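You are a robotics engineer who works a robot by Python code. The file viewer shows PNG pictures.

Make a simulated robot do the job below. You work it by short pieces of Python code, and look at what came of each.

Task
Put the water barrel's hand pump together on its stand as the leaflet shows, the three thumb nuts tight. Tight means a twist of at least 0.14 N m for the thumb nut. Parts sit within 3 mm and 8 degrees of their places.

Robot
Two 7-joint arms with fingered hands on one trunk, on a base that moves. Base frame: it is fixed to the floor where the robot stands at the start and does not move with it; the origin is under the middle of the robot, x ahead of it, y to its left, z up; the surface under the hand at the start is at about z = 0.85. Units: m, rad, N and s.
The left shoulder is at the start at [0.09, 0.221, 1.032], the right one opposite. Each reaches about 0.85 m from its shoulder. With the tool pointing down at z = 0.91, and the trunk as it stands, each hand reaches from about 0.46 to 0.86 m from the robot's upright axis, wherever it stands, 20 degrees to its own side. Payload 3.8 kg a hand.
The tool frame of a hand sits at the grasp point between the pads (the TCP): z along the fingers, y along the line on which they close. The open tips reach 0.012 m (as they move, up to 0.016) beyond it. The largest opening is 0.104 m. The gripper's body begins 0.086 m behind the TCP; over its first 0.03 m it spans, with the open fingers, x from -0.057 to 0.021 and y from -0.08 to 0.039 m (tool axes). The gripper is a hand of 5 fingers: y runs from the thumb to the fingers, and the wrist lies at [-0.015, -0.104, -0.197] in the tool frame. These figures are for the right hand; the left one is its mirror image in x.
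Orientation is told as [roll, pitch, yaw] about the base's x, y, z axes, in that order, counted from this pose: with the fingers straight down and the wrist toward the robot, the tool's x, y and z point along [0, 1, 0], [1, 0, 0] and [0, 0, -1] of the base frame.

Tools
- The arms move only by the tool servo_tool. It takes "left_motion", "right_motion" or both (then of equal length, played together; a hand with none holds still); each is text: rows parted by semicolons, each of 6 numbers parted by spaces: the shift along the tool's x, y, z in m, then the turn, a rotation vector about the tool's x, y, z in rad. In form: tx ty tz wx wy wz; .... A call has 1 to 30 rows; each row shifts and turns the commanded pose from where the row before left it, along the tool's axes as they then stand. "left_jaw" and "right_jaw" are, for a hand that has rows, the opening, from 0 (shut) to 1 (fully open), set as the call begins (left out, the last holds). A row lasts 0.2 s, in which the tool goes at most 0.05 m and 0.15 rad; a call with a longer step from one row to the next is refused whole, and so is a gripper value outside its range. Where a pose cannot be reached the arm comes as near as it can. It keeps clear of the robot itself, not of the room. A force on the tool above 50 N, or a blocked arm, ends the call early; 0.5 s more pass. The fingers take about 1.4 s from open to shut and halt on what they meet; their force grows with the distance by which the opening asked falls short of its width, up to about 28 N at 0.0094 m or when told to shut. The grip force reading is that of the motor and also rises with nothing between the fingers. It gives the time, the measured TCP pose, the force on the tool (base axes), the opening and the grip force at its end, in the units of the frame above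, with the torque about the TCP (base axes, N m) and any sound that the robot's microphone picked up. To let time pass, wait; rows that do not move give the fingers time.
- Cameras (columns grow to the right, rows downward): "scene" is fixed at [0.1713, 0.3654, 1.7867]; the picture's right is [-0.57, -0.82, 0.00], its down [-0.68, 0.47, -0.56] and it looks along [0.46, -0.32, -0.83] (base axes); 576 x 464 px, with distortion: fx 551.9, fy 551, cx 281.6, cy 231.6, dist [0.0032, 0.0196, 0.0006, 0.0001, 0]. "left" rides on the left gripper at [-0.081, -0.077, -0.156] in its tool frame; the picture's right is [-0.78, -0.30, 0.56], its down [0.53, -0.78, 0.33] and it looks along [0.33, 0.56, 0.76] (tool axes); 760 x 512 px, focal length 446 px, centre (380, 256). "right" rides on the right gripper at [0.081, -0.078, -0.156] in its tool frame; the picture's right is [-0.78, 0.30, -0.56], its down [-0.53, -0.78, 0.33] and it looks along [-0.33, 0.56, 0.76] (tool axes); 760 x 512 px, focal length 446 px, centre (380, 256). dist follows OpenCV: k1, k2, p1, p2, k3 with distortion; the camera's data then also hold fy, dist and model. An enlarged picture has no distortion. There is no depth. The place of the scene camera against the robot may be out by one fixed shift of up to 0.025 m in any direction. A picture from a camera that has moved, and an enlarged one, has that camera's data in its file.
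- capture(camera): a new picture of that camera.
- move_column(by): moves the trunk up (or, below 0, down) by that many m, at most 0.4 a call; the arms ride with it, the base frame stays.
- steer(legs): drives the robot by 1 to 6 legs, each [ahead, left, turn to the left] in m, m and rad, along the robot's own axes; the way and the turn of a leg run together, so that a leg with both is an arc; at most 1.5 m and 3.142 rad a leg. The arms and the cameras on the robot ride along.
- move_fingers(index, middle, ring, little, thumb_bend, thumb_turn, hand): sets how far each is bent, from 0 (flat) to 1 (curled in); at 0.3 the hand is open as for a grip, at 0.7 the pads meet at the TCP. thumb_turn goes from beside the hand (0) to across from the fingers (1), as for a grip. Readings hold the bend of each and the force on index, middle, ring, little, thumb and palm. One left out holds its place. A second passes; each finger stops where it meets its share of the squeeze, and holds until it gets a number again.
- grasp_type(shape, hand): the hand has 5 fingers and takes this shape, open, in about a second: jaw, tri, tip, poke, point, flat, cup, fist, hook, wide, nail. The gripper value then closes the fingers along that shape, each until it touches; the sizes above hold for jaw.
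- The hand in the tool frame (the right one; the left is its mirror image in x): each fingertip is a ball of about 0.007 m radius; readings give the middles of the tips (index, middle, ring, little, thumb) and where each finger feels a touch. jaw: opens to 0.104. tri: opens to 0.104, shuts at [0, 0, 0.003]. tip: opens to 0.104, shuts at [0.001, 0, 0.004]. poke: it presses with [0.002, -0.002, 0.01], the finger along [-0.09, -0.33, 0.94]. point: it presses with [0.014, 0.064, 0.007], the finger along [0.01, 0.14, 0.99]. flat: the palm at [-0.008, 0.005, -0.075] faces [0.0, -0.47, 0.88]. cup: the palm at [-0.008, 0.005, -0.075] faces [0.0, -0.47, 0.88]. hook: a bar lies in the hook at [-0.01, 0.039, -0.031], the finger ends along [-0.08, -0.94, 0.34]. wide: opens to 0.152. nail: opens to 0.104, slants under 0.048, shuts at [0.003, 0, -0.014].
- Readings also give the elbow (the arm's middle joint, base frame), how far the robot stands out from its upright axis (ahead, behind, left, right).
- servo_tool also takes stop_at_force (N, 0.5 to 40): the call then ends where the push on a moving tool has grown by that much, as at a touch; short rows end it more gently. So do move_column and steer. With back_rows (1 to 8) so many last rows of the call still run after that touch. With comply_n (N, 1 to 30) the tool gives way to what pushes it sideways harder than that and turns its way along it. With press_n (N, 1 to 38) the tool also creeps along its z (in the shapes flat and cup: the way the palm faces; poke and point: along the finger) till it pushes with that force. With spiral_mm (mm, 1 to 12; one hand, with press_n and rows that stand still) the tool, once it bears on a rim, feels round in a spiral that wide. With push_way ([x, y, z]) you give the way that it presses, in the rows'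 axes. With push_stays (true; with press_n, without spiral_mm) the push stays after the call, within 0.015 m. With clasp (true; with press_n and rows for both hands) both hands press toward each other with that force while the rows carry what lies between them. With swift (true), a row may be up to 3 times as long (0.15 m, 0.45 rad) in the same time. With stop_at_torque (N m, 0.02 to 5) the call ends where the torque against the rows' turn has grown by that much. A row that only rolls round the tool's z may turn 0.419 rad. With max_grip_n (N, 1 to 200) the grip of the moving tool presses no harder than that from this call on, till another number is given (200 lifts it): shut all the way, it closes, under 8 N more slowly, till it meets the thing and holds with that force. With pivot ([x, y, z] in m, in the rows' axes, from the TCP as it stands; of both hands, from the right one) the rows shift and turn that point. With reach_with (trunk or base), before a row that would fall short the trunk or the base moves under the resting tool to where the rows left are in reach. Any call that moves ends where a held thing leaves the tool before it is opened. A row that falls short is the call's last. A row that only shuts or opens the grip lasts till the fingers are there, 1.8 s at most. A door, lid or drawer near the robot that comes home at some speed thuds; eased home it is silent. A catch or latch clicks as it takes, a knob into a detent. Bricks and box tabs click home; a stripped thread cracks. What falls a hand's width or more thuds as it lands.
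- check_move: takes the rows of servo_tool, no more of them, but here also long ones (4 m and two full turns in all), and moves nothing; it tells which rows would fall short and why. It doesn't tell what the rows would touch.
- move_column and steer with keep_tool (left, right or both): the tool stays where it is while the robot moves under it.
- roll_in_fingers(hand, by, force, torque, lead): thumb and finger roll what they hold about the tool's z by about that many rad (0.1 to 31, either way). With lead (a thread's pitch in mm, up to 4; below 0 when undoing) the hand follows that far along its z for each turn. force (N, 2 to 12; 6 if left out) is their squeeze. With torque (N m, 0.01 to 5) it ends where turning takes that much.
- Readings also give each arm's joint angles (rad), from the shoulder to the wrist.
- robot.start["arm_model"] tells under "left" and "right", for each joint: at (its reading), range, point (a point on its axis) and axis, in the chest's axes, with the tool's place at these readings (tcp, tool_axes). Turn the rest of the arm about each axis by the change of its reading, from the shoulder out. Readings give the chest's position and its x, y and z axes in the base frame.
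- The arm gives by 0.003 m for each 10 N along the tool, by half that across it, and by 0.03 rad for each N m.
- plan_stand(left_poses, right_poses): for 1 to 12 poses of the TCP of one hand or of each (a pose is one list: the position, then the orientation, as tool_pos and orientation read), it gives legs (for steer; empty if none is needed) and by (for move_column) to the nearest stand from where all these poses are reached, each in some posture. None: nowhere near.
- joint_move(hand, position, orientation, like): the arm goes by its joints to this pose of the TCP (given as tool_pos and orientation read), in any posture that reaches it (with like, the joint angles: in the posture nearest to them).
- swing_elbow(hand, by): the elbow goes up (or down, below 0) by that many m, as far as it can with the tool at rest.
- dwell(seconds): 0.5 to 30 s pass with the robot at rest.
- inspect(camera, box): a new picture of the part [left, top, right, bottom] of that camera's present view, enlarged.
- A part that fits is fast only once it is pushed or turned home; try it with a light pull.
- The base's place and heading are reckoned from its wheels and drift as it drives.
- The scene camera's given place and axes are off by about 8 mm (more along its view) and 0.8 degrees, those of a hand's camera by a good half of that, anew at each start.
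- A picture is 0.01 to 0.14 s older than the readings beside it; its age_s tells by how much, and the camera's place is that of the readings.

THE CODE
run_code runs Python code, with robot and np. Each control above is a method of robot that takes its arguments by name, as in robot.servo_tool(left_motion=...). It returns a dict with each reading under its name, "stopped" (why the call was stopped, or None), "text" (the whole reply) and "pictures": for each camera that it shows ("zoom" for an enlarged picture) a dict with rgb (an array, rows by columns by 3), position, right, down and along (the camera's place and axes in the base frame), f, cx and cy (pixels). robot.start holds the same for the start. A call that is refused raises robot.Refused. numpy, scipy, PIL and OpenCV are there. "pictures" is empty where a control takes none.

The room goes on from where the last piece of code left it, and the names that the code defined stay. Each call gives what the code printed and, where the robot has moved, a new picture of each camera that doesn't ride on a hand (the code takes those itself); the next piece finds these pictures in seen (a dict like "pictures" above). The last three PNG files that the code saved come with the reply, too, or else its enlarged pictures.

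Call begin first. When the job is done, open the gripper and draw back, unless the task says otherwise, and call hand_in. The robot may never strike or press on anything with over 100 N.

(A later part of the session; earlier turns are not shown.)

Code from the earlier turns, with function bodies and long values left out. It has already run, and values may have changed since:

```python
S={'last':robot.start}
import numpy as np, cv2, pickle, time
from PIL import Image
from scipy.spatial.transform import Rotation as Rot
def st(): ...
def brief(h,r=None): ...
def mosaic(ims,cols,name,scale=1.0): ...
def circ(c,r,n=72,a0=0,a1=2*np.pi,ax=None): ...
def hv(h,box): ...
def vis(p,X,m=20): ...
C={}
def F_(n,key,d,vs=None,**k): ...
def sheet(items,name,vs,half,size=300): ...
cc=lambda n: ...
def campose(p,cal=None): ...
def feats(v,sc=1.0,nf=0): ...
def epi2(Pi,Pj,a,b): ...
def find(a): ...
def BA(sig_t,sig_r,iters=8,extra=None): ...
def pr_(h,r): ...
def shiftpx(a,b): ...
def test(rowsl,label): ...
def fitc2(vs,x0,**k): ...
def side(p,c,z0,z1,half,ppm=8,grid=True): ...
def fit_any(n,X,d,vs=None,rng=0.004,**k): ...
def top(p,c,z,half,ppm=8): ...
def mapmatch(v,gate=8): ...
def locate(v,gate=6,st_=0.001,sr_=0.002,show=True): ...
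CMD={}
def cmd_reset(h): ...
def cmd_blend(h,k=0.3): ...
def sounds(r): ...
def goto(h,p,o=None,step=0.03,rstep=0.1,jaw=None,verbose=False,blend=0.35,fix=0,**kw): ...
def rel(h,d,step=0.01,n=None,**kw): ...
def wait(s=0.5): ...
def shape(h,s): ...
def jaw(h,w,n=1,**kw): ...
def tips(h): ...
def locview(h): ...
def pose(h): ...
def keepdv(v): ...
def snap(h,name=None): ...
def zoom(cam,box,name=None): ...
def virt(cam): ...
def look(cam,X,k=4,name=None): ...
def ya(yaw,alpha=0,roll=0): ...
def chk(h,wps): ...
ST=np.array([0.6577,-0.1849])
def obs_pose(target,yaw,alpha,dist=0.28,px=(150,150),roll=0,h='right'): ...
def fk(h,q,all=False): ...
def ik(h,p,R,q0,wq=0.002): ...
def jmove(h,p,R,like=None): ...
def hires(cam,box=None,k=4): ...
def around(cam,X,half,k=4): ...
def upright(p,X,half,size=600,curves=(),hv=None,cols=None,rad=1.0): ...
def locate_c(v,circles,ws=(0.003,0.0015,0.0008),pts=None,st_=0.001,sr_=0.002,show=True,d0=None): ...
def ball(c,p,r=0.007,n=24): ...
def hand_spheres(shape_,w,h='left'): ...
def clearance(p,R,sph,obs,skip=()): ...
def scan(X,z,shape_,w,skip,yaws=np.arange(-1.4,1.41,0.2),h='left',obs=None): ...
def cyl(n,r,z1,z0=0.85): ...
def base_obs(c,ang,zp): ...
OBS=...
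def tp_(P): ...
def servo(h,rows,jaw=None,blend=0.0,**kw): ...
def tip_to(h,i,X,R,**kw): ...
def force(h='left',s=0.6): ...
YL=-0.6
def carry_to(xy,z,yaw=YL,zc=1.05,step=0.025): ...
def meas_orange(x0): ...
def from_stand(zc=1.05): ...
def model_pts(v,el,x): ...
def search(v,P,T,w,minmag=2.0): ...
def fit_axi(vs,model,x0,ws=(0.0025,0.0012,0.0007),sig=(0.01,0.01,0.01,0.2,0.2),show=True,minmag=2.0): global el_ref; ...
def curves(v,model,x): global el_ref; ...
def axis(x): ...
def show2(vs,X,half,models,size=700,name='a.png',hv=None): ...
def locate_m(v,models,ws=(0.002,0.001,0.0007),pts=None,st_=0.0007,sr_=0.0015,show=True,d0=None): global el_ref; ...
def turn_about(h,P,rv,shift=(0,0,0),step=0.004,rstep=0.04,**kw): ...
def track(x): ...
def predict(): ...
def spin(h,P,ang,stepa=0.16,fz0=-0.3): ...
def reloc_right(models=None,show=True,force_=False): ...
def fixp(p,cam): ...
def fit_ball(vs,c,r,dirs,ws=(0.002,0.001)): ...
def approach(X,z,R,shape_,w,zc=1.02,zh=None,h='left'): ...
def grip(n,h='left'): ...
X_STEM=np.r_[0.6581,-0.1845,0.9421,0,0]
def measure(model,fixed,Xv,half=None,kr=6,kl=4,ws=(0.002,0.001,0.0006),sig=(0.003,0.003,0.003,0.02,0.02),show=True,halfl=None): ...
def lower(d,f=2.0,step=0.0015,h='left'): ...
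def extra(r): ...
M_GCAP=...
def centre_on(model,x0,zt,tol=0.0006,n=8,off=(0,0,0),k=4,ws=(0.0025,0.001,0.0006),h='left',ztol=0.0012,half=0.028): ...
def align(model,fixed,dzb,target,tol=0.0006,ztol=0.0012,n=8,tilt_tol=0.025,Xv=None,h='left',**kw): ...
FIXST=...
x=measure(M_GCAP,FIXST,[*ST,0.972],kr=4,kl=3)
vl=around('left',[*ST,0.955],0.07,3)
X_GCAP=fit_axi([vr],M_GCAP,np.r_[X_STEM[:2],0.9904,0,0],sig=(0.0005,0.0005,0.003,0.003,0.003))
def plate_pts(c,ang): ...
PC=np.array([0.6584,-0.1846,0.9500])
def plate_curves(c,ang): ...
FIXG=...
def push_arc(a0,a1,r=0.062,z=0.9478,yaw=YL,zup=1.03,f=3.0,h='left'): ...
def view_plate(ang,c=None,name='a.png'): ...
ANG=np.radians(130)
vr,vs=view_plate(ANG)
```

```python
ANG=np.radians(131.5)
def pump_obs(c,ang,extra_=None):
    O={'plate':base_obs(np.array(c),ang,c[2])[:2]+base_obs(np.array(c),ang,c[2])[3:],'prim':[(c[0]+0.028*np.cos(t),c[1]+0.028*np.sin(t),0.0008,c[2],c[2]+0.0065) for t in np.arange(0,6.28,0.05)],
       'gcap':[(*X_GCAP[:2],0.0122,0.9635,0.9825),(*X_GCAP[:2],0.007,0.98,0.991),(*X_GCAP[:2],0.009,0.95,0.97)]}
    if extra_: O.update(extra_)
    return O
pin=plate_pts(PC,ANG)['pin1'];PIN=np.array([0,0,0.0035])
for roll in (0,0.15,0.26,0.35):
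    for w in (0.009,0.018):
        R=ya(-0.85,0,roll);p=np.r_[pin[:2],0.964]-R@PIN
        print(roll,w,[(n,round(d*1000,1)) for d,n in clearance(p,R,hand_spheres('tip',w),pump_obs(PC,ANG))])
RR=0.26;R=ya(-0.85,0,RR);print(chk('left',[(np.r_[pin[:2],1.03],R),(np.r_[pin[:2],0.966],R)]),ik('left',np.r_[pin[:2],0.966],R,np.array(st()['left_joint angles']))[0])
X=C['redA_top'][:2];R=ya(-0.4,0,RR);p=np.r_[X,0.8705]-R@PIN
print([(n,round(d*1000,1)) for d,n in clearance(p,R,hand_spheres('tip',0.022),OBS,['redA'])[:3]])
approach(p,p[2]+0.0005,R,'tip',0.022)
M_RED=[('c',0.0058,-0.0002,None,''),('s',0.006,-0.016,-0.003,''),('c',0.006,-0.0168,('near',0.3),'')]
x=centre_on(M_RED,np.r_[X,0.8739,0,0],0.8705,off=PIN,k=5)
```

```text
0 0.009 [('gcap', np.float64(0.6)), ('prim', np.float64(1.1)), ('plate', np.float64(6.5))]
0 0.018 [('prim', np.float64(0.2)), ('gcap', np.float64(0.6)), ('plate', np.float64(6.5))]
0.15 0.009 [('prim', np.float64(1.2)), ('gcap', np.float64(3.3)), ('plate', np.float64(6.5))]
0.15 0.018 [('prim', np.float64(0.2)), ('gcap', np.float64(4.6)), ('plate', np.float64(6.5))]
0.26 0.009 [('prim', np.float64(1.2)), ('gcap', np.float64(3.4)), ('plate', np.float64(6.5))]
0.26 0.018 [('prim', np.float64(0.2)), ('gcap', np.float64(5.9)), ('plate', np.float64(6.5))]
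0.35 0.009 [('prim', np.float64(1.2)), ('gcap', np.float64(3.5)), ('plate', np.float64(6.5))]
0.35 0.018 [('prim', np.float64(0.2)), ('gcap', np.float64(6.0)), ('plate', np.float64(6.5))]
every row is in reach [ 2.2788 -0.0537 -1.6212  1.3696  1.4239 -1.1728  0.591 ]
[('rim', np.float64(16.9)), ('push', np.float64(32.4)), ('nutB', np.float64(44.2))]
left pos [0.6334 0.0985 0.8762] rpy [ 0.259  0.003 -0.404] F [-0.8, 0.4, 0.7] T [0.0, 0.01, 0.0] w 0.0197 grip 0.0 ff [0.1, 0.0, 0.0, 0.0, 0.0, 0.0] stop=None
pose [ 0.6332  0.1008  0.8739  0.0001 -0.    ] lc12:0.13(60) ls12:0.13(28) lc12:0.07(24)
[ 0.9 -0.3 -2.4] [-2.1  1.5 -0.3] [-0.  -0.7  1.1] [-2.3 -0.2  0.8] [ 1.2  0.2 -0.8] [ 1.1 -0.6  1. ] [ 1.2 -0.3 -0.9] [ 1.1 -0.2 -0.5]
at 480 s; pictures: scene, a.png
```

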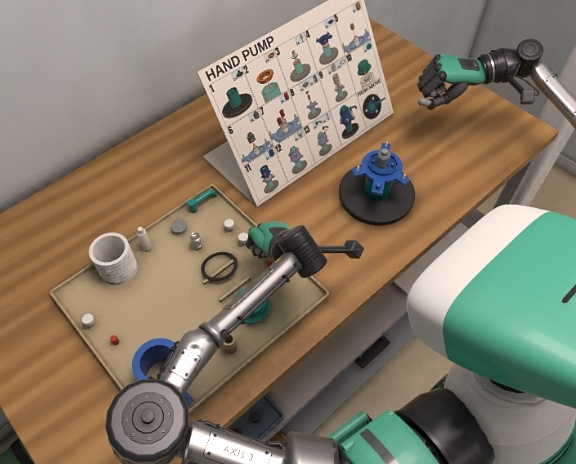

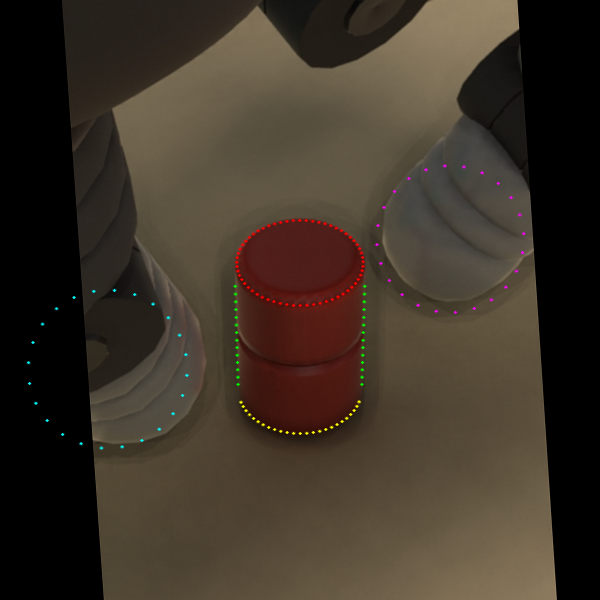

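```python
rel('left',[0.0011,-0.0002,0])
x=centre_on(M_RED,np.r_[X,0.8739,0,0],0.8705,off=PIN,k=5,n=5,tol=0.0008)
grip(4);track(x)
rel('left',[0,0,0.012],step=0.004);rel('left',[0,0,0.04],step=0.012);wait();print(brief('left'))
del OBS['redA']
def carry(xyz,R,off,zc=1.05,step=0.025):
    """carry the tool point off to xyz"""
    p,R0_=CMD['left'];goto('left',[p[0],p[1],max(zc,p[2])],step=step)
    Rm=Rot.from_matrix(R0_);Rm=(Rot.from_rotvec(0.5*Rot.from_matrix(R@R0_.T).as_rotvec())*Rm).as_matrix()
    if p[1]>0.15: goto('left',[0.66,0.1,zc],Rm,step=step)
    q=np.array(xyz)-R@np.array(off)
    goto('left',[q[0],q[1],zc],R,step=step);wait();cmd_blend('left',0.4)
    r=goto('left',q,step=0.01,verbose=True,stop_at_force=3);wait();cmd_blend('left',0.3);return r
RP_=ya(-0.85,0,RR);u=(pin[:2]-PC[:2])/0.02
carry([*(pin[:2]+0.004*u),0.982],RP_,PIN)
reloc_right();Xv=np.r_[pin[:2],0.968]
vr=look('right',Xv,6);vl=look('left',Xv,4)
M_PIN=[('s',0.003,-0.006,-0.0015,''),('c',0.0025,0,('far',0.0),'')]
X_PIN=np.r_[PC[:2]+0.0196*u,0.958,0,0]
show2([vr,vl],Xv,0.024,[(M_RED,predict()),(M_PIN,X_PIN),(FIXG[0][0],X_GCAP)],900)
```

```text
pose [ 0.6339  0.1002  0.874   0.     -0.    ] lc12:0.14(60) ls12:0.08(28) lc12:0.03(21)
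[ 1.1 -0.2 -0.5] [-0.9  0.6  0.5] [-0.9  0.5  0.4] [-3.5 -0.7  0.1] [ 0.1  0.7 -1. ] 
left pos [0.6321 0.0978 0.8752] rpy [ 0.259  0.003 -0.404] F [0.6, 0.2, 0.8] T [-0.02, 0.01, -0.01] w 0.0023 grip 3.8 ff [5.2, 0.0, 0.0, 0.0, 4.9, 0.0] stop=None tips [[-1.1, 8.9, 5.6], [7.8, -2.8, -55.1], [0.1, -12.6, 2.9]] F [0.14, -0.55, 1.09]
left pos [0.6334 0.0973 0.9259] rpy [ 0.259  0.003 -0.404] F [-0.3, -0.3, -1.1] T [-0.02, 0.0, -0.03] w 0.0025 grip 4.0 ff [5.0, 0.0, 0.0, 0.1, 5.0, 0.1] stop=None
left pos [ 0.6391 -0.2025  0.9874] rpy [ 0.267  0.002 -0.85 ] F [-0.9, -0.2, 0.1] T [0.02, 0.03, 0.03] w 0.0007 grip 3.0 ff [4.0, 0.0, 0.1, 0.0, 4.0, 0.0] stop=None
right dv [ 0.1 -1.  -1.5 -0.2 -0.2  2.9] res 0.07(28)
at 499 s; pictures: scene, a.png
```

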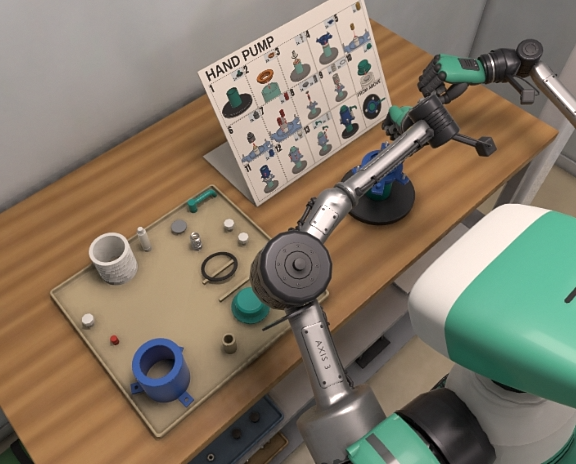

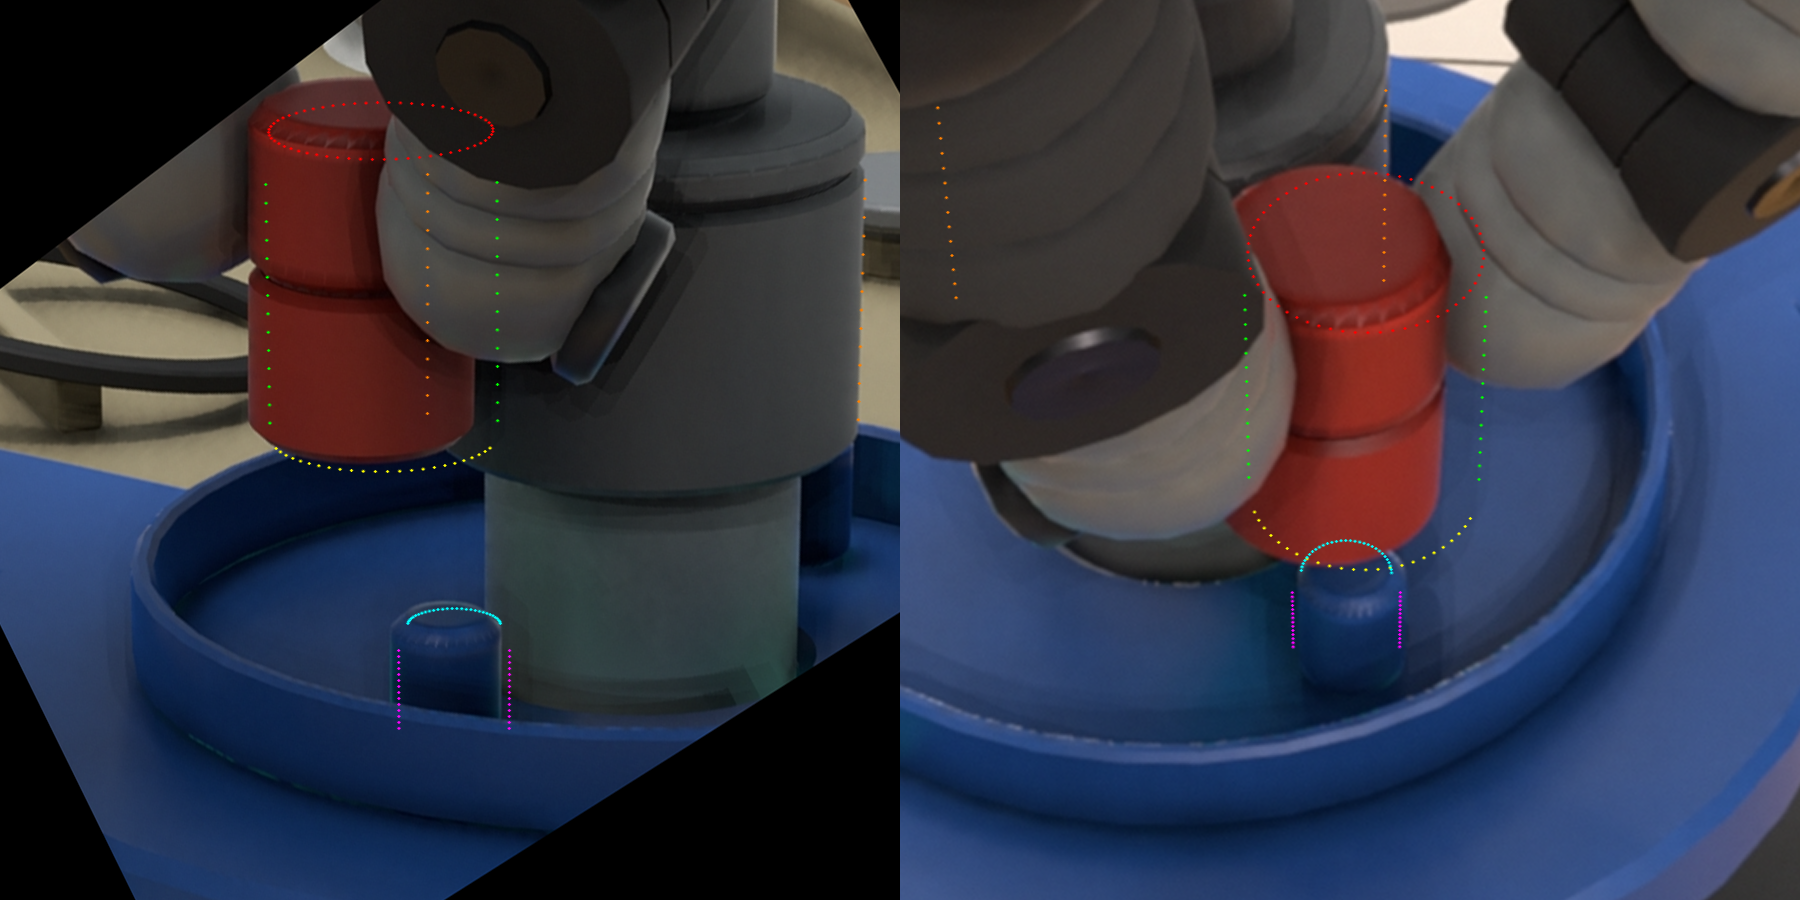

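```python
M_RIM=[('c',0.0284,0.0052,('near',0.2),'l')]
X_RIM=np.r_[PC,0,0]
M_PIN=[('s',0.003,-0.005,-0.0015,'r'),('s',0.003,-0.007,-0.0015,'l'),('c',0.0024,0,('far',0.0),'r'),('c',0.003,-0.008,('near',0.2),'l')]
locate_m(vl,[(M_RIM,X_RIM),([('s',0.0122,-0.014,-0.009,'l',(1,))],X_GCAP)])
X_PIN=fit_axi([vr,vl],M_PIN,X_PIN,ws=(0.001,0.0006),sig=(0.002,0.002,0.001,0.001,0.001))
M_RED=[('c',0.0058,-0.0004,('far',0.0),'l'),('s',0.006,-0.016,-0.003,'r',(-1,)),('s',0.006,-0.0165,-0.0135,'r',(1,)),('s',0.006,-0.016,-0.009,'l',(1,)),('c',0.0059,-0.0172,('near',0.5),'l'),('c',0.0056,-0.0177,('near',0.3),'r'),('c',0.006,-0.0087,('near',0.8),'r')]
x=fit_axi([vr,vl],M_RED,predict()+[-0.0008,0.0015,0.001,0,0],ws=(0.0012,0.0006),sig=(0.003,0.003,0.003,0.05,0.05));track(x)
show2([vr,vl],Xv,0.024,[(M_RED,x),(M_PIN,X_PIN),(M_RIM,X_RIM)],800)
print(X_PIN,np.hypot(*(X_PIN[:2]-X_GCAP[:2])))
```

```text
left dv [ 0.   0.1 -0.  -0.1  0.  -0. ] res 0.07(15) 0.07(14)
pose [ 0.6432 -0.1979  0.9586  0.      0.    ] rs6:0.08(28) rc5:0.08(30) ls6:0.02(27) lc6:0.31(22)
pose [ 0.6389 -0.1976  0.9871  0.0151  0.0082] rs12:0.04(14) rs12:0.02(14) rc11:0.08(23) rc12:0.02(7) lc12:0.09(30) ls12:0.03(14) lc12:0.03(20)
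[ 0.6432 -0.1979  0.9586  0.      0.    ] 0.02010157154402017
at 499 s; pictures: a.png
```

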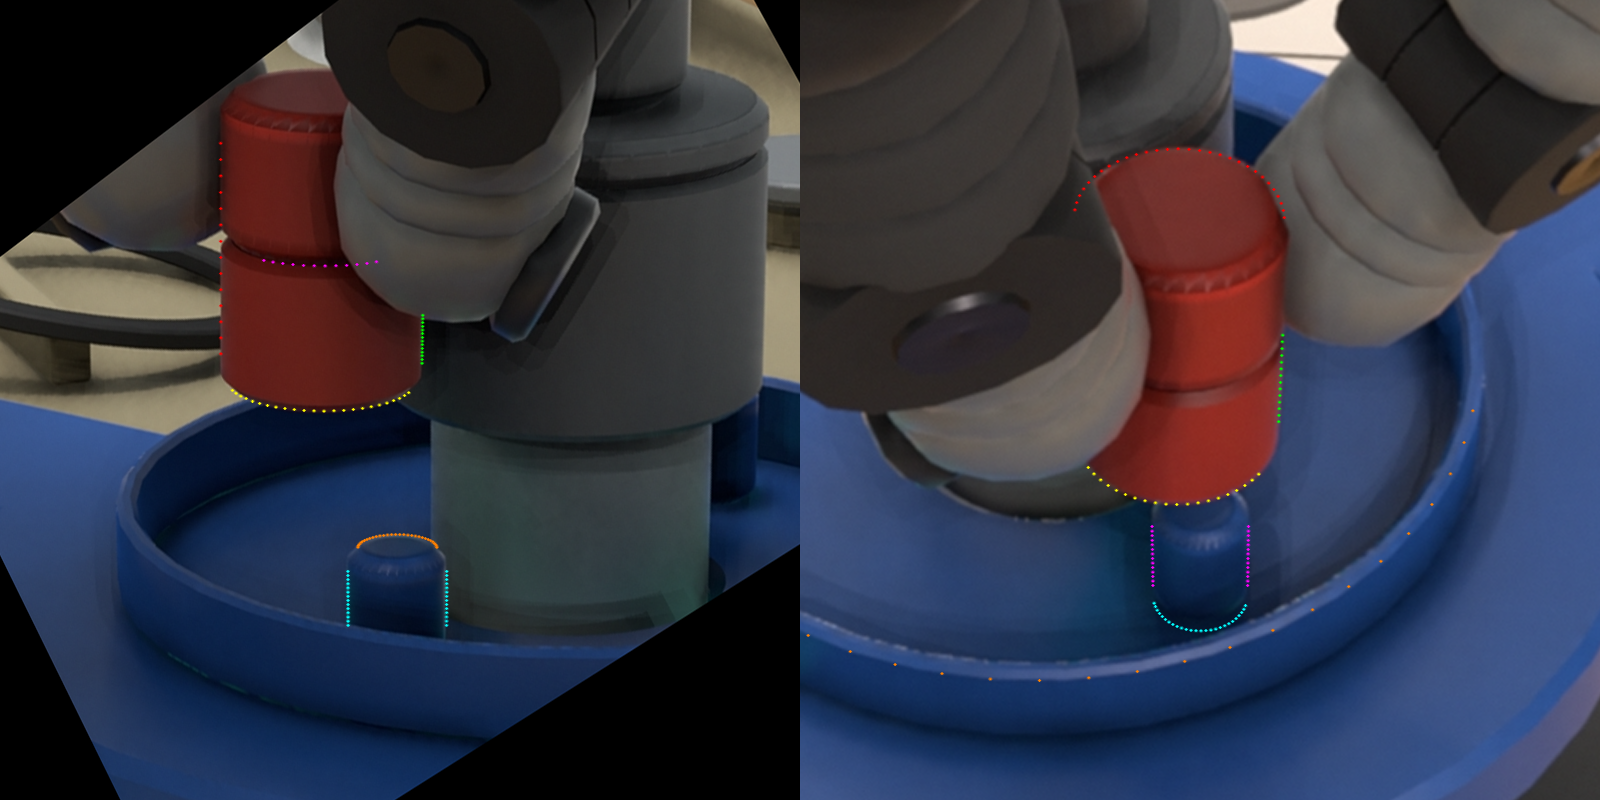

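```python
M_PINL=[('s',0.003,-0.0078,-0.005,'l'),('c',0.003,-0.0084,('near',0.2),'l')]
FIXP=[(M_PINL,X_PIN),(M_RIM,X_RIM)]
rel('left',[0.0035,-0.0005,-0.005],step=0.003)
x=align(M_RED,FIXP,-0.018,[*X_PIN[:2],0.9608],Xv=np.r_[X_PIN[:2],0.964],tilt_tol=0.05,tol=0.0005,ztol=0.001,n=8,ws=(0.0015,0.001,0.0006))
print(brief('left'))
show2(S['v'],np.r_[X_PIN[:2],0.964],0.022,[(M_RED,x),(M_PIN,X_PIN)],700)
```

```text
left dv [ 0.2 -1.1  0.2  0.9 -0.  -0.3] res 0.04(27) 0.43(20) 0.07(15)
pose [ 0.6424 -0.199   0.9821  0.0174  0.0164] rs12:0.04(14) rs12:0.02(13) rc11:0.11(24) rc12:0.32(10) lc12:0.19(27) ls12:0.06(14) lc12:0.04(20)
  err mm [ 1.2  0.8 -3.3] tilt [0.017 0.016]
  err mm [-0.8  0.2  0.4] tilt [0.008 0.024]
  err mm [-0.7  0.3  0.4] tilt [0.003 0.027]
  err mm [-0.6 -0.1 -0.7] tilt [0.012 0.027]
  err mm [ 0.2 -0.5 -0.1] tilt [0.011 0.028]
  err mm [0.4 0.5 0.3] tilt [0.018 0.029]
  err mm [0.2 0.7 1. ] tilt [0.008 0.029]
  err mm [0.2 0.7 0.9] tilt [0.005 0.029]
left pos [ 0.6438 -0.2042  0.9772] rpy [ 0.267  0.002 -0.85 ] F [-0.6, -0.1, -0.1] T [0.03, 0.01, 0.02] w 0.0021 grip 2.9 ff [4.4, 0.0, 0.0, 0.0, 4.4, 0.0] stop=None
at 507 s; pictures: scene, a.png
```

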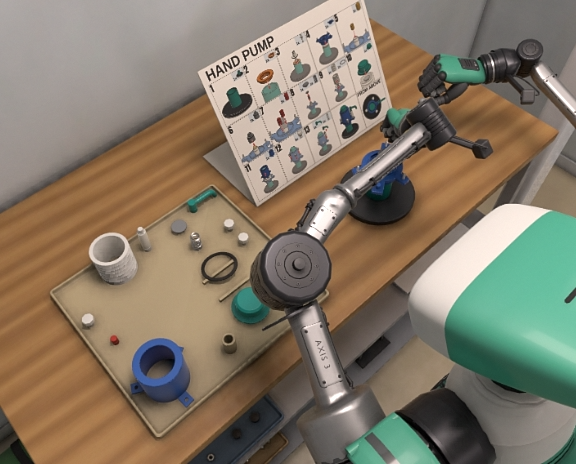

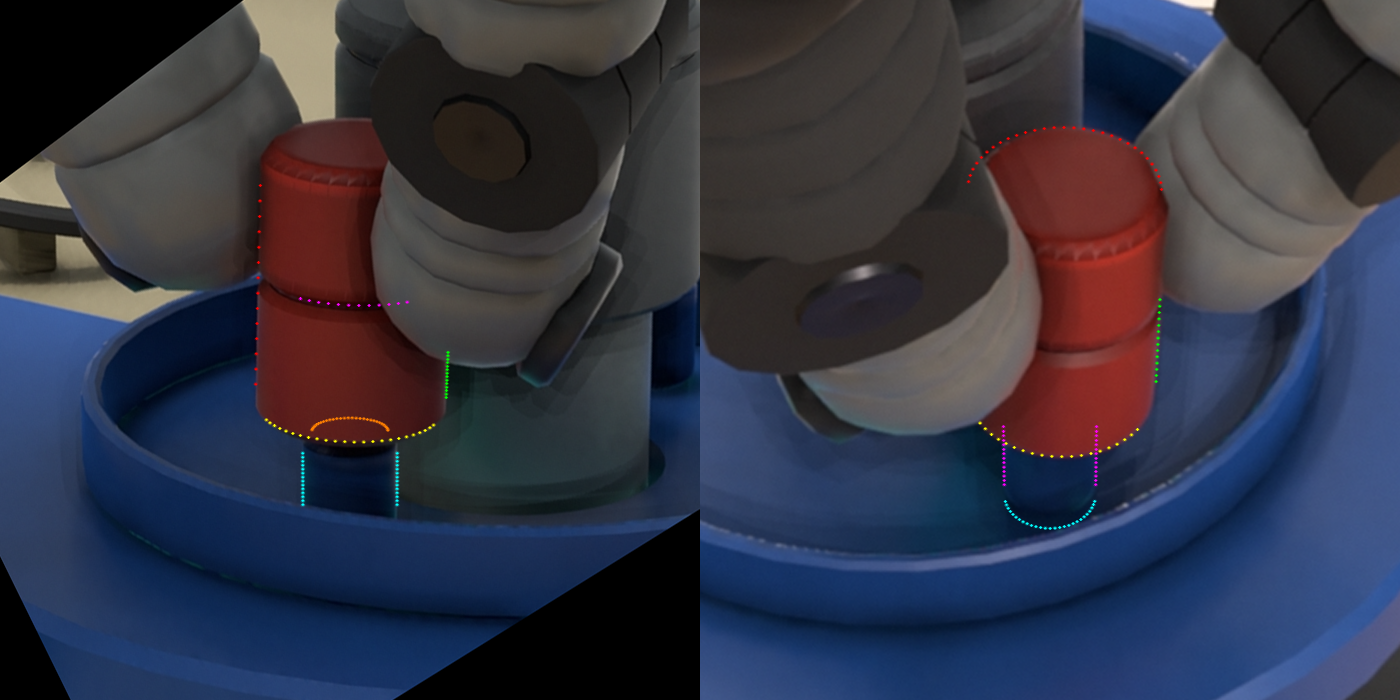

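```python
r=rel('left',[0.0001,0.0005,-0.0035],step=0.0012,stop_at_force=1.5);print(r['stopped'],force())
Xv=np.r_[X_PIN[:2],0.962]
x=measure(M_RED,[(M_RIM,X_RIM)],Xv,sig=(0.003,0.003,0.003,0.06,0.06));b=x[:3]+axis(x)*-0.018;print('bottom - pin top',(b-X_PIN[:3])*1000)
if b[2]<X_PIN[2]-0.001 and np.linalg.norm(x[3:])<0.15:
    lower(b[2]-0.950+0.001,f=2.0)
    x=measure(M_RED,[(M_RIM,X_RIM)],Xv,sig=(0.003,0.003,0.003,0.06,0.06));b=x[:3]+axis(x)*-0.018;print('bottom - pin top',(b-X_PIN[:3])*1000)
show2(S['v'],Xv,0.022,[(M_RED,x)],700)
```

```text
None [-0.2   0.05  0.76]
left dv [-0.5 -0.1 -0.   0.1 -0.4  0.1] res 0.26(17)
pose [ 0.6439 -0.1977  0.9766 -0.0368  0.062 ] rs12:0.03(14) rs12:0.01(12) rc11:0.05(24) rc12:0.03(5) lc12:0.43(9) ls12:0.07(14) lc12:0.37(1)
bottom - pin top [-0.438  -0.5008  0.0352]
at 509 s; pictures: scene, a.png
```

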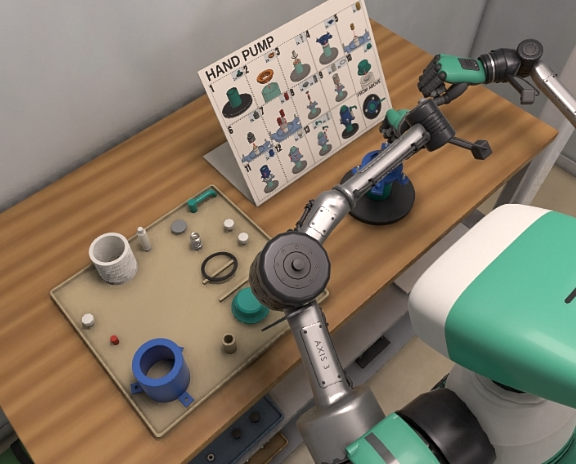

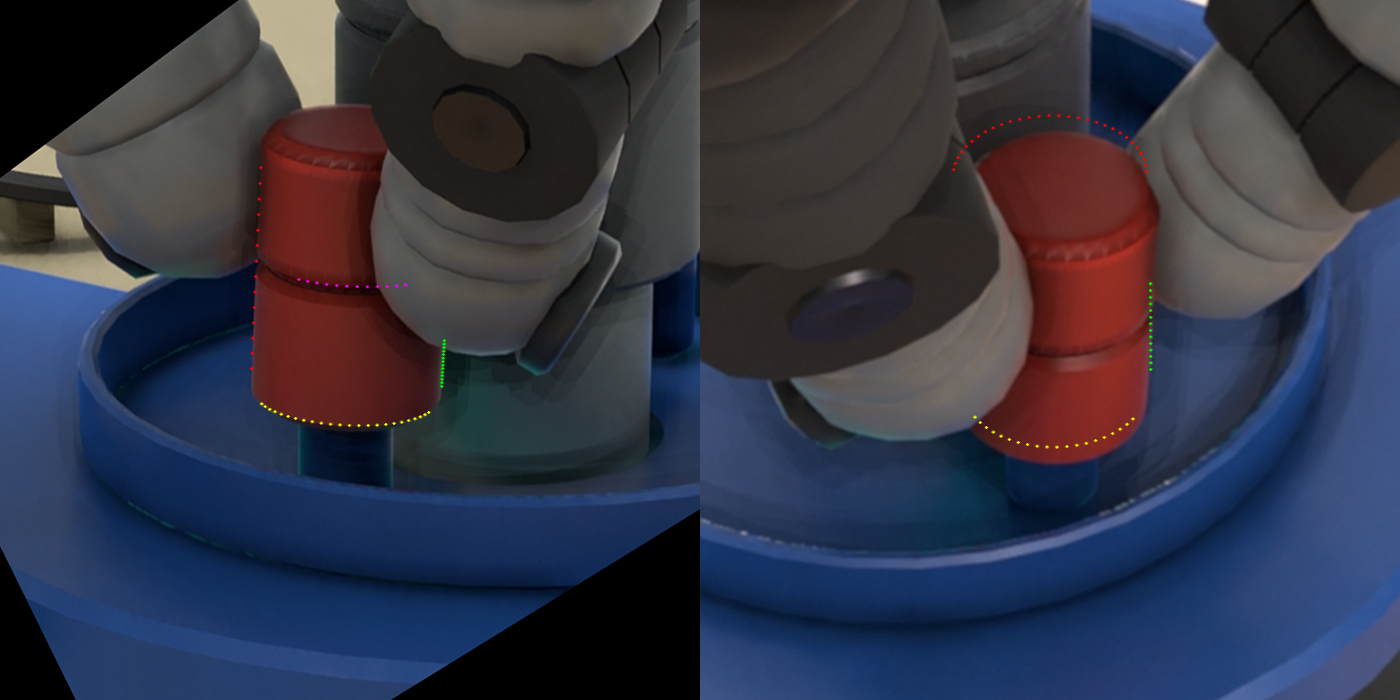

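```python
def red_state(show=True):
    wait();vr=look('right',Xv,6);vl=look('left',Xv,4)
    locate_m(vl,[(M_RIM,X_RIM),([('c',0.003,-0.0084,('near',0.2),'l')],X_PIN)],ws=(0.0012,0.0007),st_=0.001,sr_=0.002,show=False)
    x=fit_axi([vr,vl],M_RED,predict(),ws=(0.002,0.001,0.0006),sig=(0.003,0.003,0.003,0.05,0.05),show=show);track(x);S['v']=[vr,vl]
    b=x[:3]+axis(x)*-0.018;print('bottom - pin top',np.round((b-X_PIN[:3])*1000,1),'tilt',np.round(x[3:],3),'F',st()['left_mean force'],'w',st()['left_width']);return x,b
for k in range(3):
    rel('left',[0.0002,0.0008,-0.0003]);x,b=red_state()
    if b[2]<X_PIN[2]-0.001 or st()['left_mean force'][2]<0.25: break
show2(S['v'],Xv,0.022,[(M_RED,x)],700)
```

```text
pose [ 0.6444 -0.1962  0.9743 -0.0503  0.0828] rs12:0.05(14) rs12:0.04(14) rc11:0.45(7) rc12:0.04(9) lc12:0.10(28) ls12:0.06(14) lc12:0.16(20)
bottom - pin top [-0.3  0.8 -2.3] tilt [-0.05   0.083] F [0.08, -0.28, 1.35] w 0.0021
at 510 s; pictures: scene, a.png
```

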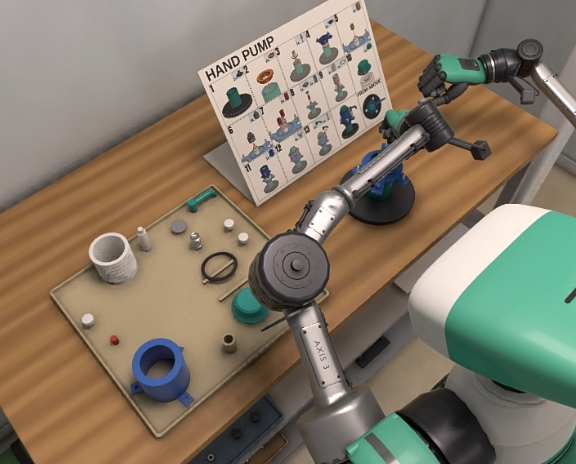

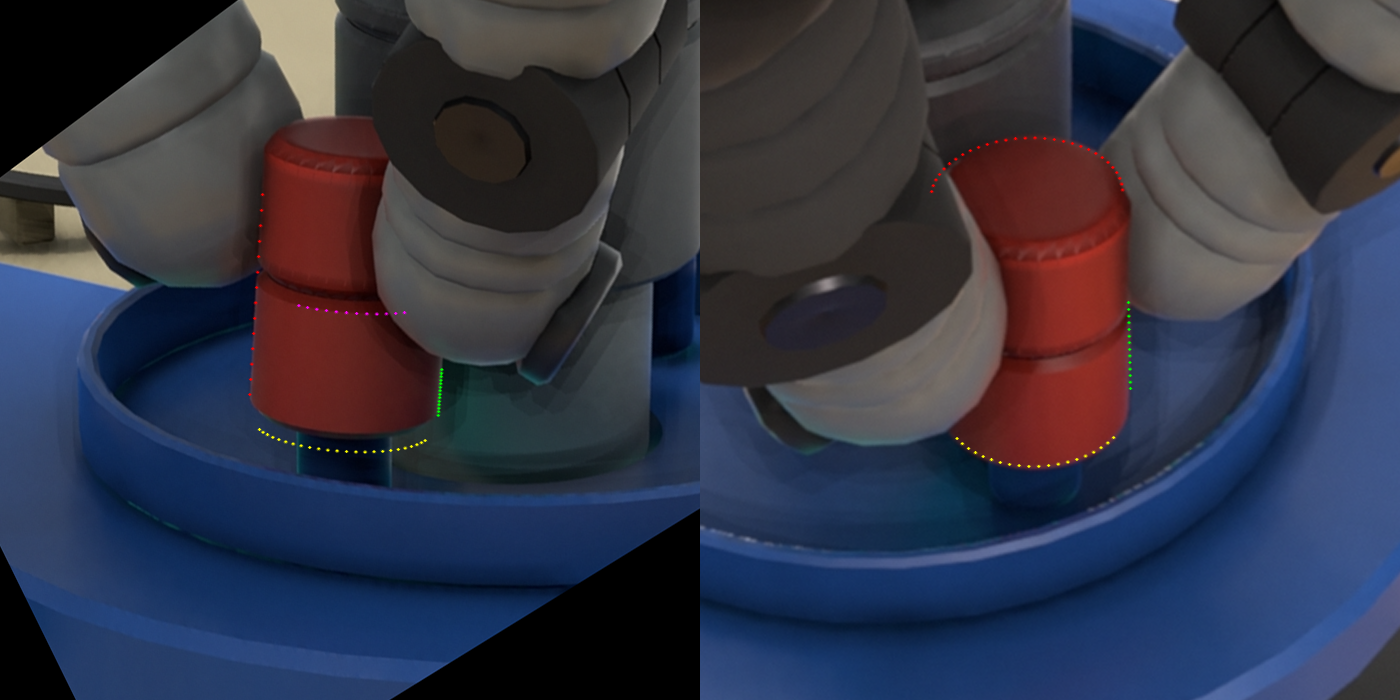

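```python
r=rel('left',[-0.0009,-0.0002,-0.002],step=0.0012,stop_at_force=3);print(r['stopped']);x,b=red_state()
show2(S['v'],Xv,0.022,[(M_RED,x)],700)
```

```text
None
pose [ 0.6435 -0.1972  0.9753 -0.007   0.0371] rs12:0.04(14) rs12:0.01(8) rc11:0.04(24) rc12:0.33(8) lc12:0.15(28) ls12:0.02(14) lc12:0.03(20)
bottom - pin top [-0.4  0.5 -1.3] tilt [-0.007  0.037] F [0.26, -0.86, 2.79] w 0.0021
at 511 s; pictures: scene, a.png
```

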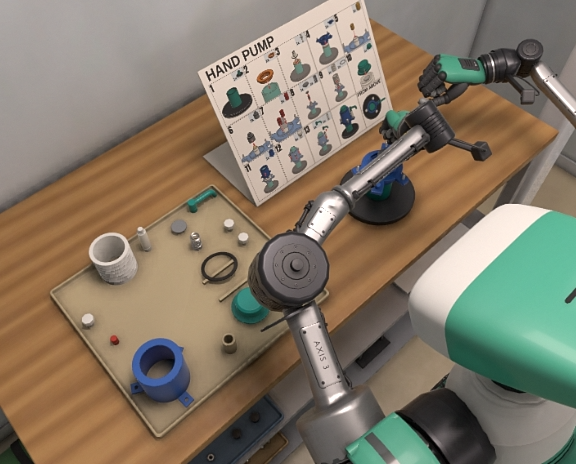

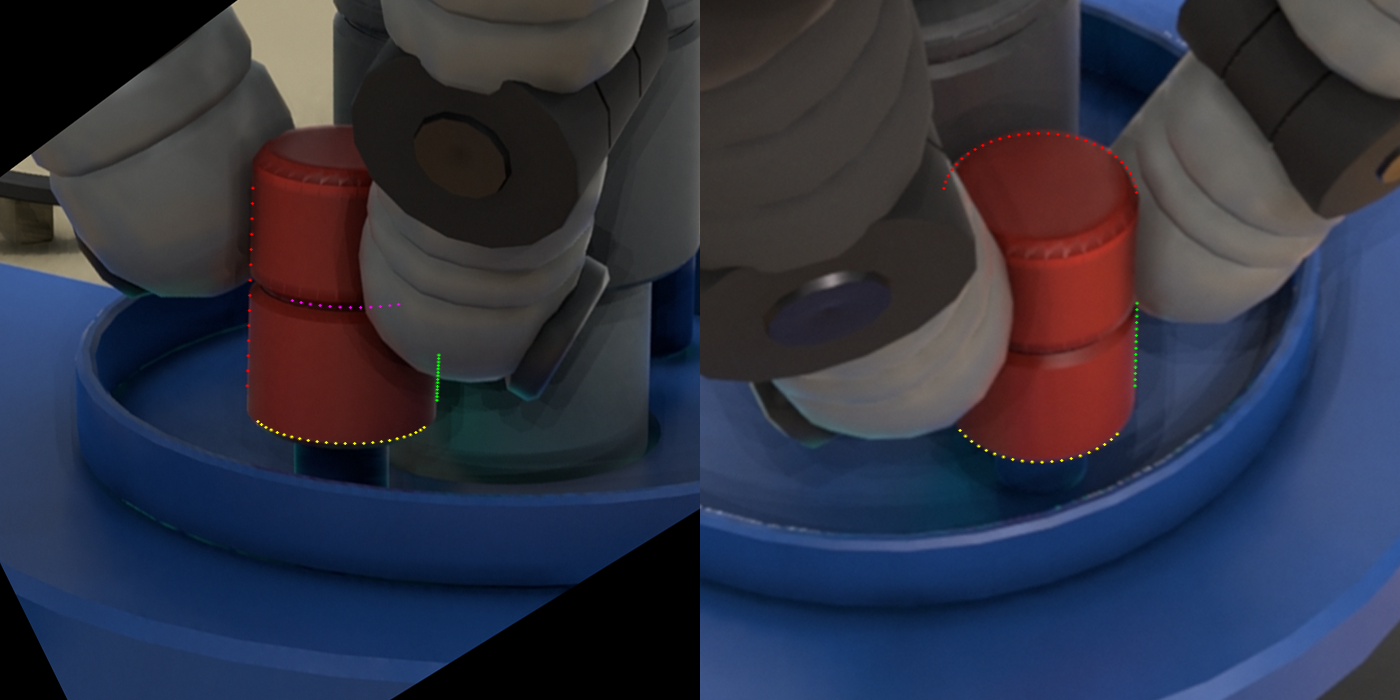

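```python
for k in range(4):
    r=rel('left',[0,-0.0002,-0.002],step=0.001,stop_at_force=4);print(r['stopped']);z0=b[2];x,b=red_state(False)
    if b[2]<0.951 or st()['left_mean force'][2]>6.5 or np.linalg.norm(x[3:])>0.15: break
show2(S['v'],Xv,0.022,[(M_RED,x)],700)
```

```text
None
bottom - pin top [-0.4  0.8 -2.1] tilt [0.013 0.076] F [-0.46, -0.06, 3.86] w 0.003
None
bottom - pin top [ 0.6  0.5 -6.1] tilt [0.035 0.044] F [-0.58, 0.47, 5.53] w 0.0028
None
bottom - pin top [ 0.8  0.9 -6.1] tilt [0.032 0.046] F [-0.77, -0.03, 6.95] w 0.0028
at 515 s; pictures: scene, a.png
```

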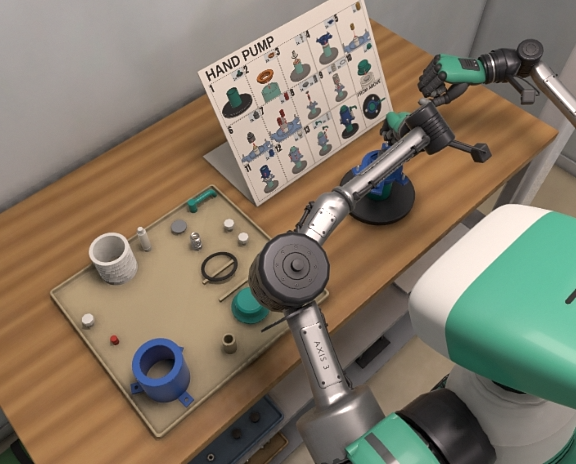

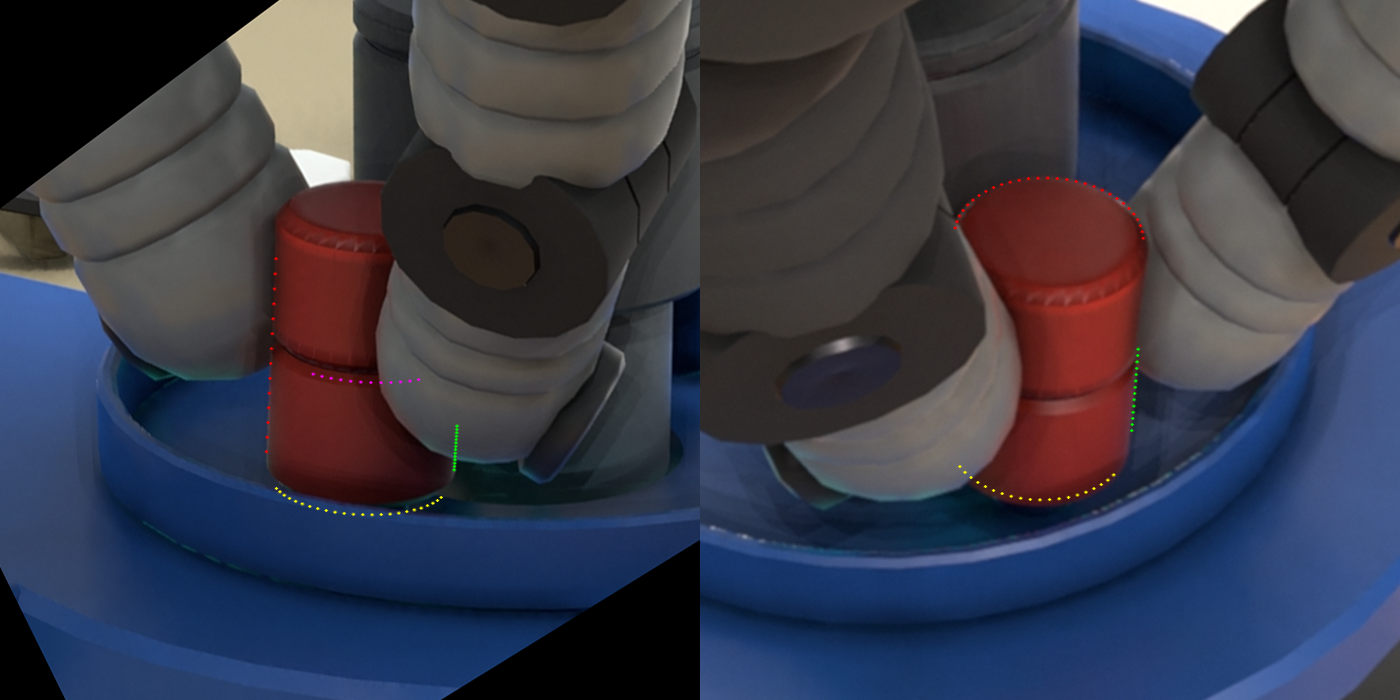

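```python
rel('left',[0,0,0.0025],step=0.0015);print(force())
jaw('left',0.019);wait();print(brief('left'))
rel('left',[-0.001,-0.001,0.012],step=0.003,stop_at_force=2);rel('left',[-0.003,-0.003,0.025],step=0.008);wait();reloc_right()
vr=look('right',Xv,6);vl=look('left',Xv,4)
M_RED2=[('c',0.0056,-0.0002,('far',0.0),'r'),('s',0.006,-0.012,-0.002,'r'),('c',0.006,-0.0087,('near',0.6),'r')]
x=fit_axi([vr],M_RED2,np.r_[X_PIN[:2],0.971,0,0],sig=(0.001,0.001,0.003,0.03,0.03))
show2([vr,vl],Xv,0.026,[(M_RED2,x),(FIXG[0][0],X_GCAP)],700)
```

```text
[0.22 0.13 3.92]
left pos [ 0.6448 -0.2031  0.9689] rpy [ 0.267  0.002 -0.85 ] F [-0.4, -0.5, 0.2] T [0.01, -0.02, -0.01] w 0.0187 grip 0.1 ff [0.0, 0.1, 0.0, 0.0, 0.0, 0.0] stop=None
right dv [ 0.2 -0.7 -0.9 -0.1  0.2  1.8] res 0.05(28)
pose [ 0.6442 -0.1985  0.9727  0.0495  0.0157] rc11:0.09(30) rs12:0.06(28) rc12:0.08(18)
at 522 s; pictures: scene, a.png
```

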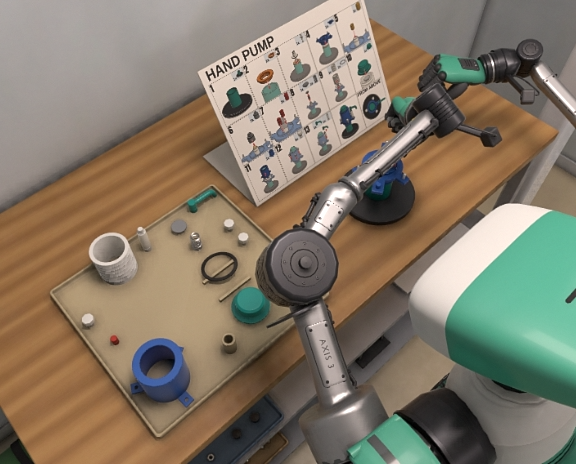

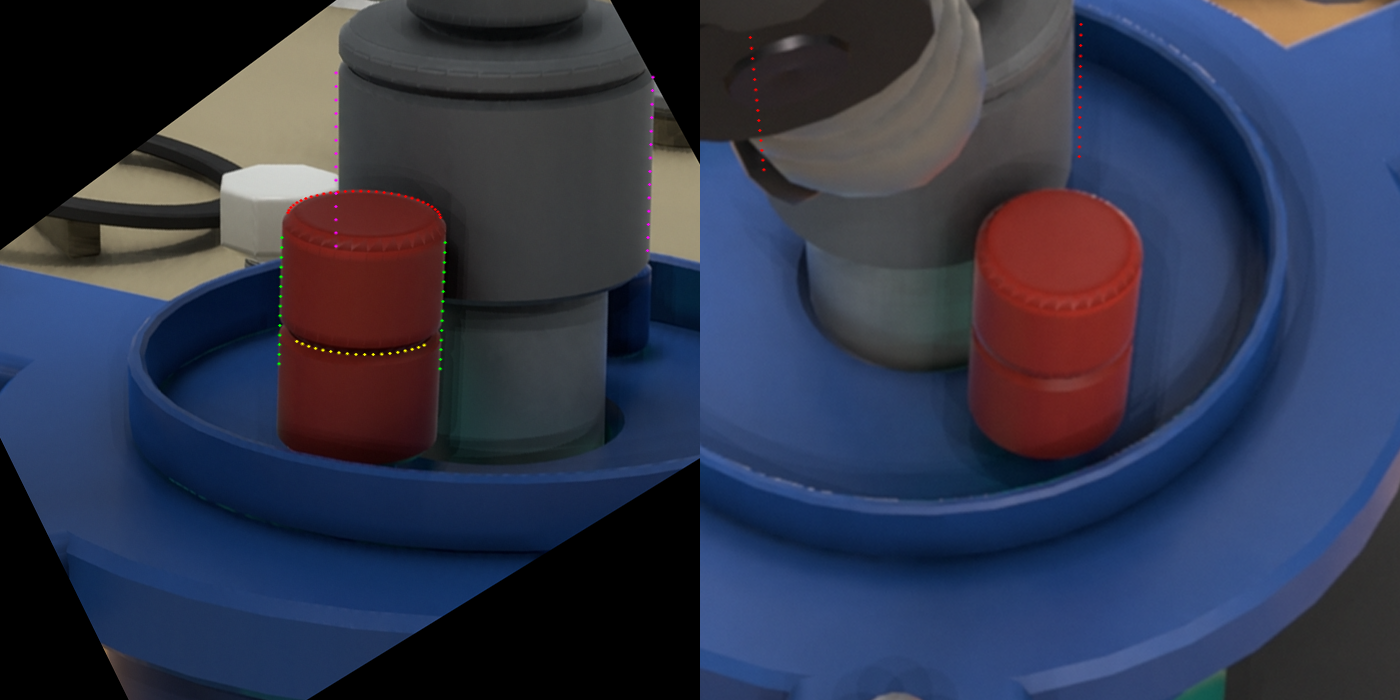

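```python
def press_top(xy,ztop,R,fmax=15,zhome=None,model=None,h='left',off=PIN,dmax=0.02,Xv=None):
    q=np.r_[xy,ztop+0.007+0.005]-R@np.array(off)
    goto(h,q+[0,0,0.012],R,step=0.006);wait();cmd_blend(h,0.4);goto(h,q,step=0.003,stop_at_force=2);wait()
    p,Rt=pose(h);e=np.r_[xy,0]-(p+Rt@np.array(off))*[1,1,0];print('lateral err',np.round(e*1000,1))
    if np.linalg.norm(e)>0.0012: rel(h,e*0.7)
    z0=pose(h)[0][2];gone=0
    while gone<dmax:
        r=rel(h,[0,0,-0.002],step=0.001,stop_at_force=6);F=force(h);gone+=0.002
        s=''
        if model is not None:
            reloc_right(show=False);vr=look('right',Xv,6);S['xp']=fit_axi([vr],model,S['xp'],sig=(0.0007,0.0007,0.003,0.02,0.02),show=False);s='top %.4f'%S['xp'][2];S['vr']=vr
        print('z %.4f'%pose(h)[0][2],'F',F,s)
        if F[2]>fmax: break
jaw('left',0.0,max_grip_n=4);wait(1.0);print(st()['left_fingertips'])
S['xp']=x.copy();M_RED3=[('s',0.006,-0.012,-0.004,'r'),('c',0.006,-0.0087,('near',0.5),'r'),('c',0.0059,-0.0012,('near',0.6),'r')]
press_top(x[:2]+0.0008*u,0.9727,RP_,fmax=13,model=M_RED3,Xv=Xv)
Image.fromarray(upright(S['vr'],Xv+[0,0,0.005],0.026,700,curves(S['vr'],M_RED3,S['xp']))).save('a.png')
```

```text
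[[-0.0007, 0.0055, 0.0043], [0.0091, -0.003, -0.0554], [0.0248, -0.0049, -0.0619], [0.0366, -0.0071, -0.0681], [0.0004, -0.0049, 0.0025]]
lateral err [-1.3 -1.6  0. ]
z 0.9865 F [-0.16  0.17 -0.09] top 0.9731
z 0.9833 F [-0.17  0.38  0.21] top 0.9732
z 0.9820 F [-0.15  0.36  1.26] top 0.9732
z 0.9804 F [-0.06 -0.14  5.43] top 0.9725
z 0.9807 F [-0.23 -0.36  7.93] top 0.9718
  >> heard : snap
z 0.9792 F [ 0.22 -0.72  6.66] top 0.9695
z 0.9772 F [-0.41 -0.49  6.76] top 0.9688
z 0.9769 F [-0.62  0.48 11.07] top 0.9685
z 0.9765 F [-0.42  0.76 12.88] top 0.9682
z 0.9740 F [-0.22 -0.49 16.51] top 0.9682
at 542 s; pictures: scene, a.png
```

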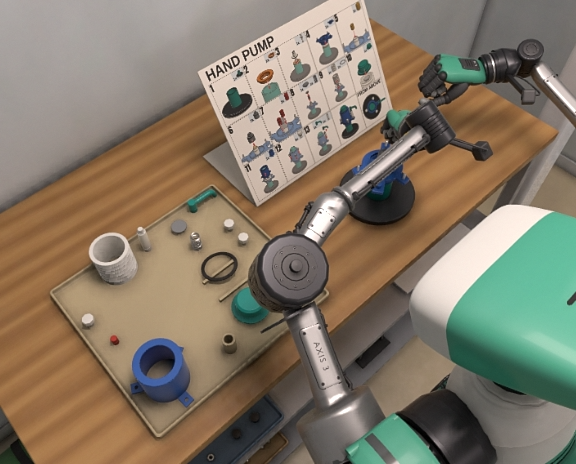

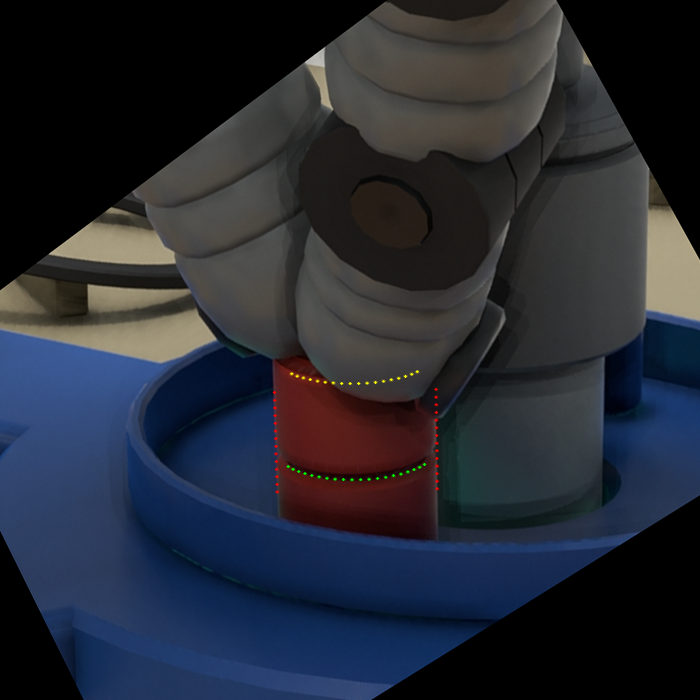

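```python
rel('left',[0,0,0.012],step=0.003);rel('left',[-0.004,-0.004,0.05],step=0.01);wait();reloc_right()
vr=look('right',Xv,6);x=fit_axi([vr],M_RED2,np.r_[X_PIN[:2],0.9685,0,0],sig=(0.001,0.001,0.003,0.03,0.03));imA=upright(vr,Xv,0.026,640)
goto('left',[*ST,1.04],[0,0,YL]);shape('left','poke');wait()
push_arc(157,58.5)
push_arc(126,27.5,r=0.0555)
goto('left',[0.66,0.08,1.05],[0,0,-0.2]);ANG=np.radians(-48.5);vr,vs=view_plate(ANG)
mosaic([imA],1,'b.png')
```

```text
right dv [-0.4 -1.7 -0.7  0.7 -0.3  1.8] res 0.06(28)
pose [ 0.6438 -0.198   0.9684  0.006  -0.0104] rc11:0.08(30) rs12:0.03(28) rc12:0.04(18)
finger at 58.74573338332179 0.06309251289409841 0.9487984096074538 [ 0.2   0.11 -0.05]
finger at 28.92914414578323 0.05780272360961508 0.9472072311627223 [ 0.13  0.05 -0.27]
at 584 s; pictures: scene, a.png, b.png
```

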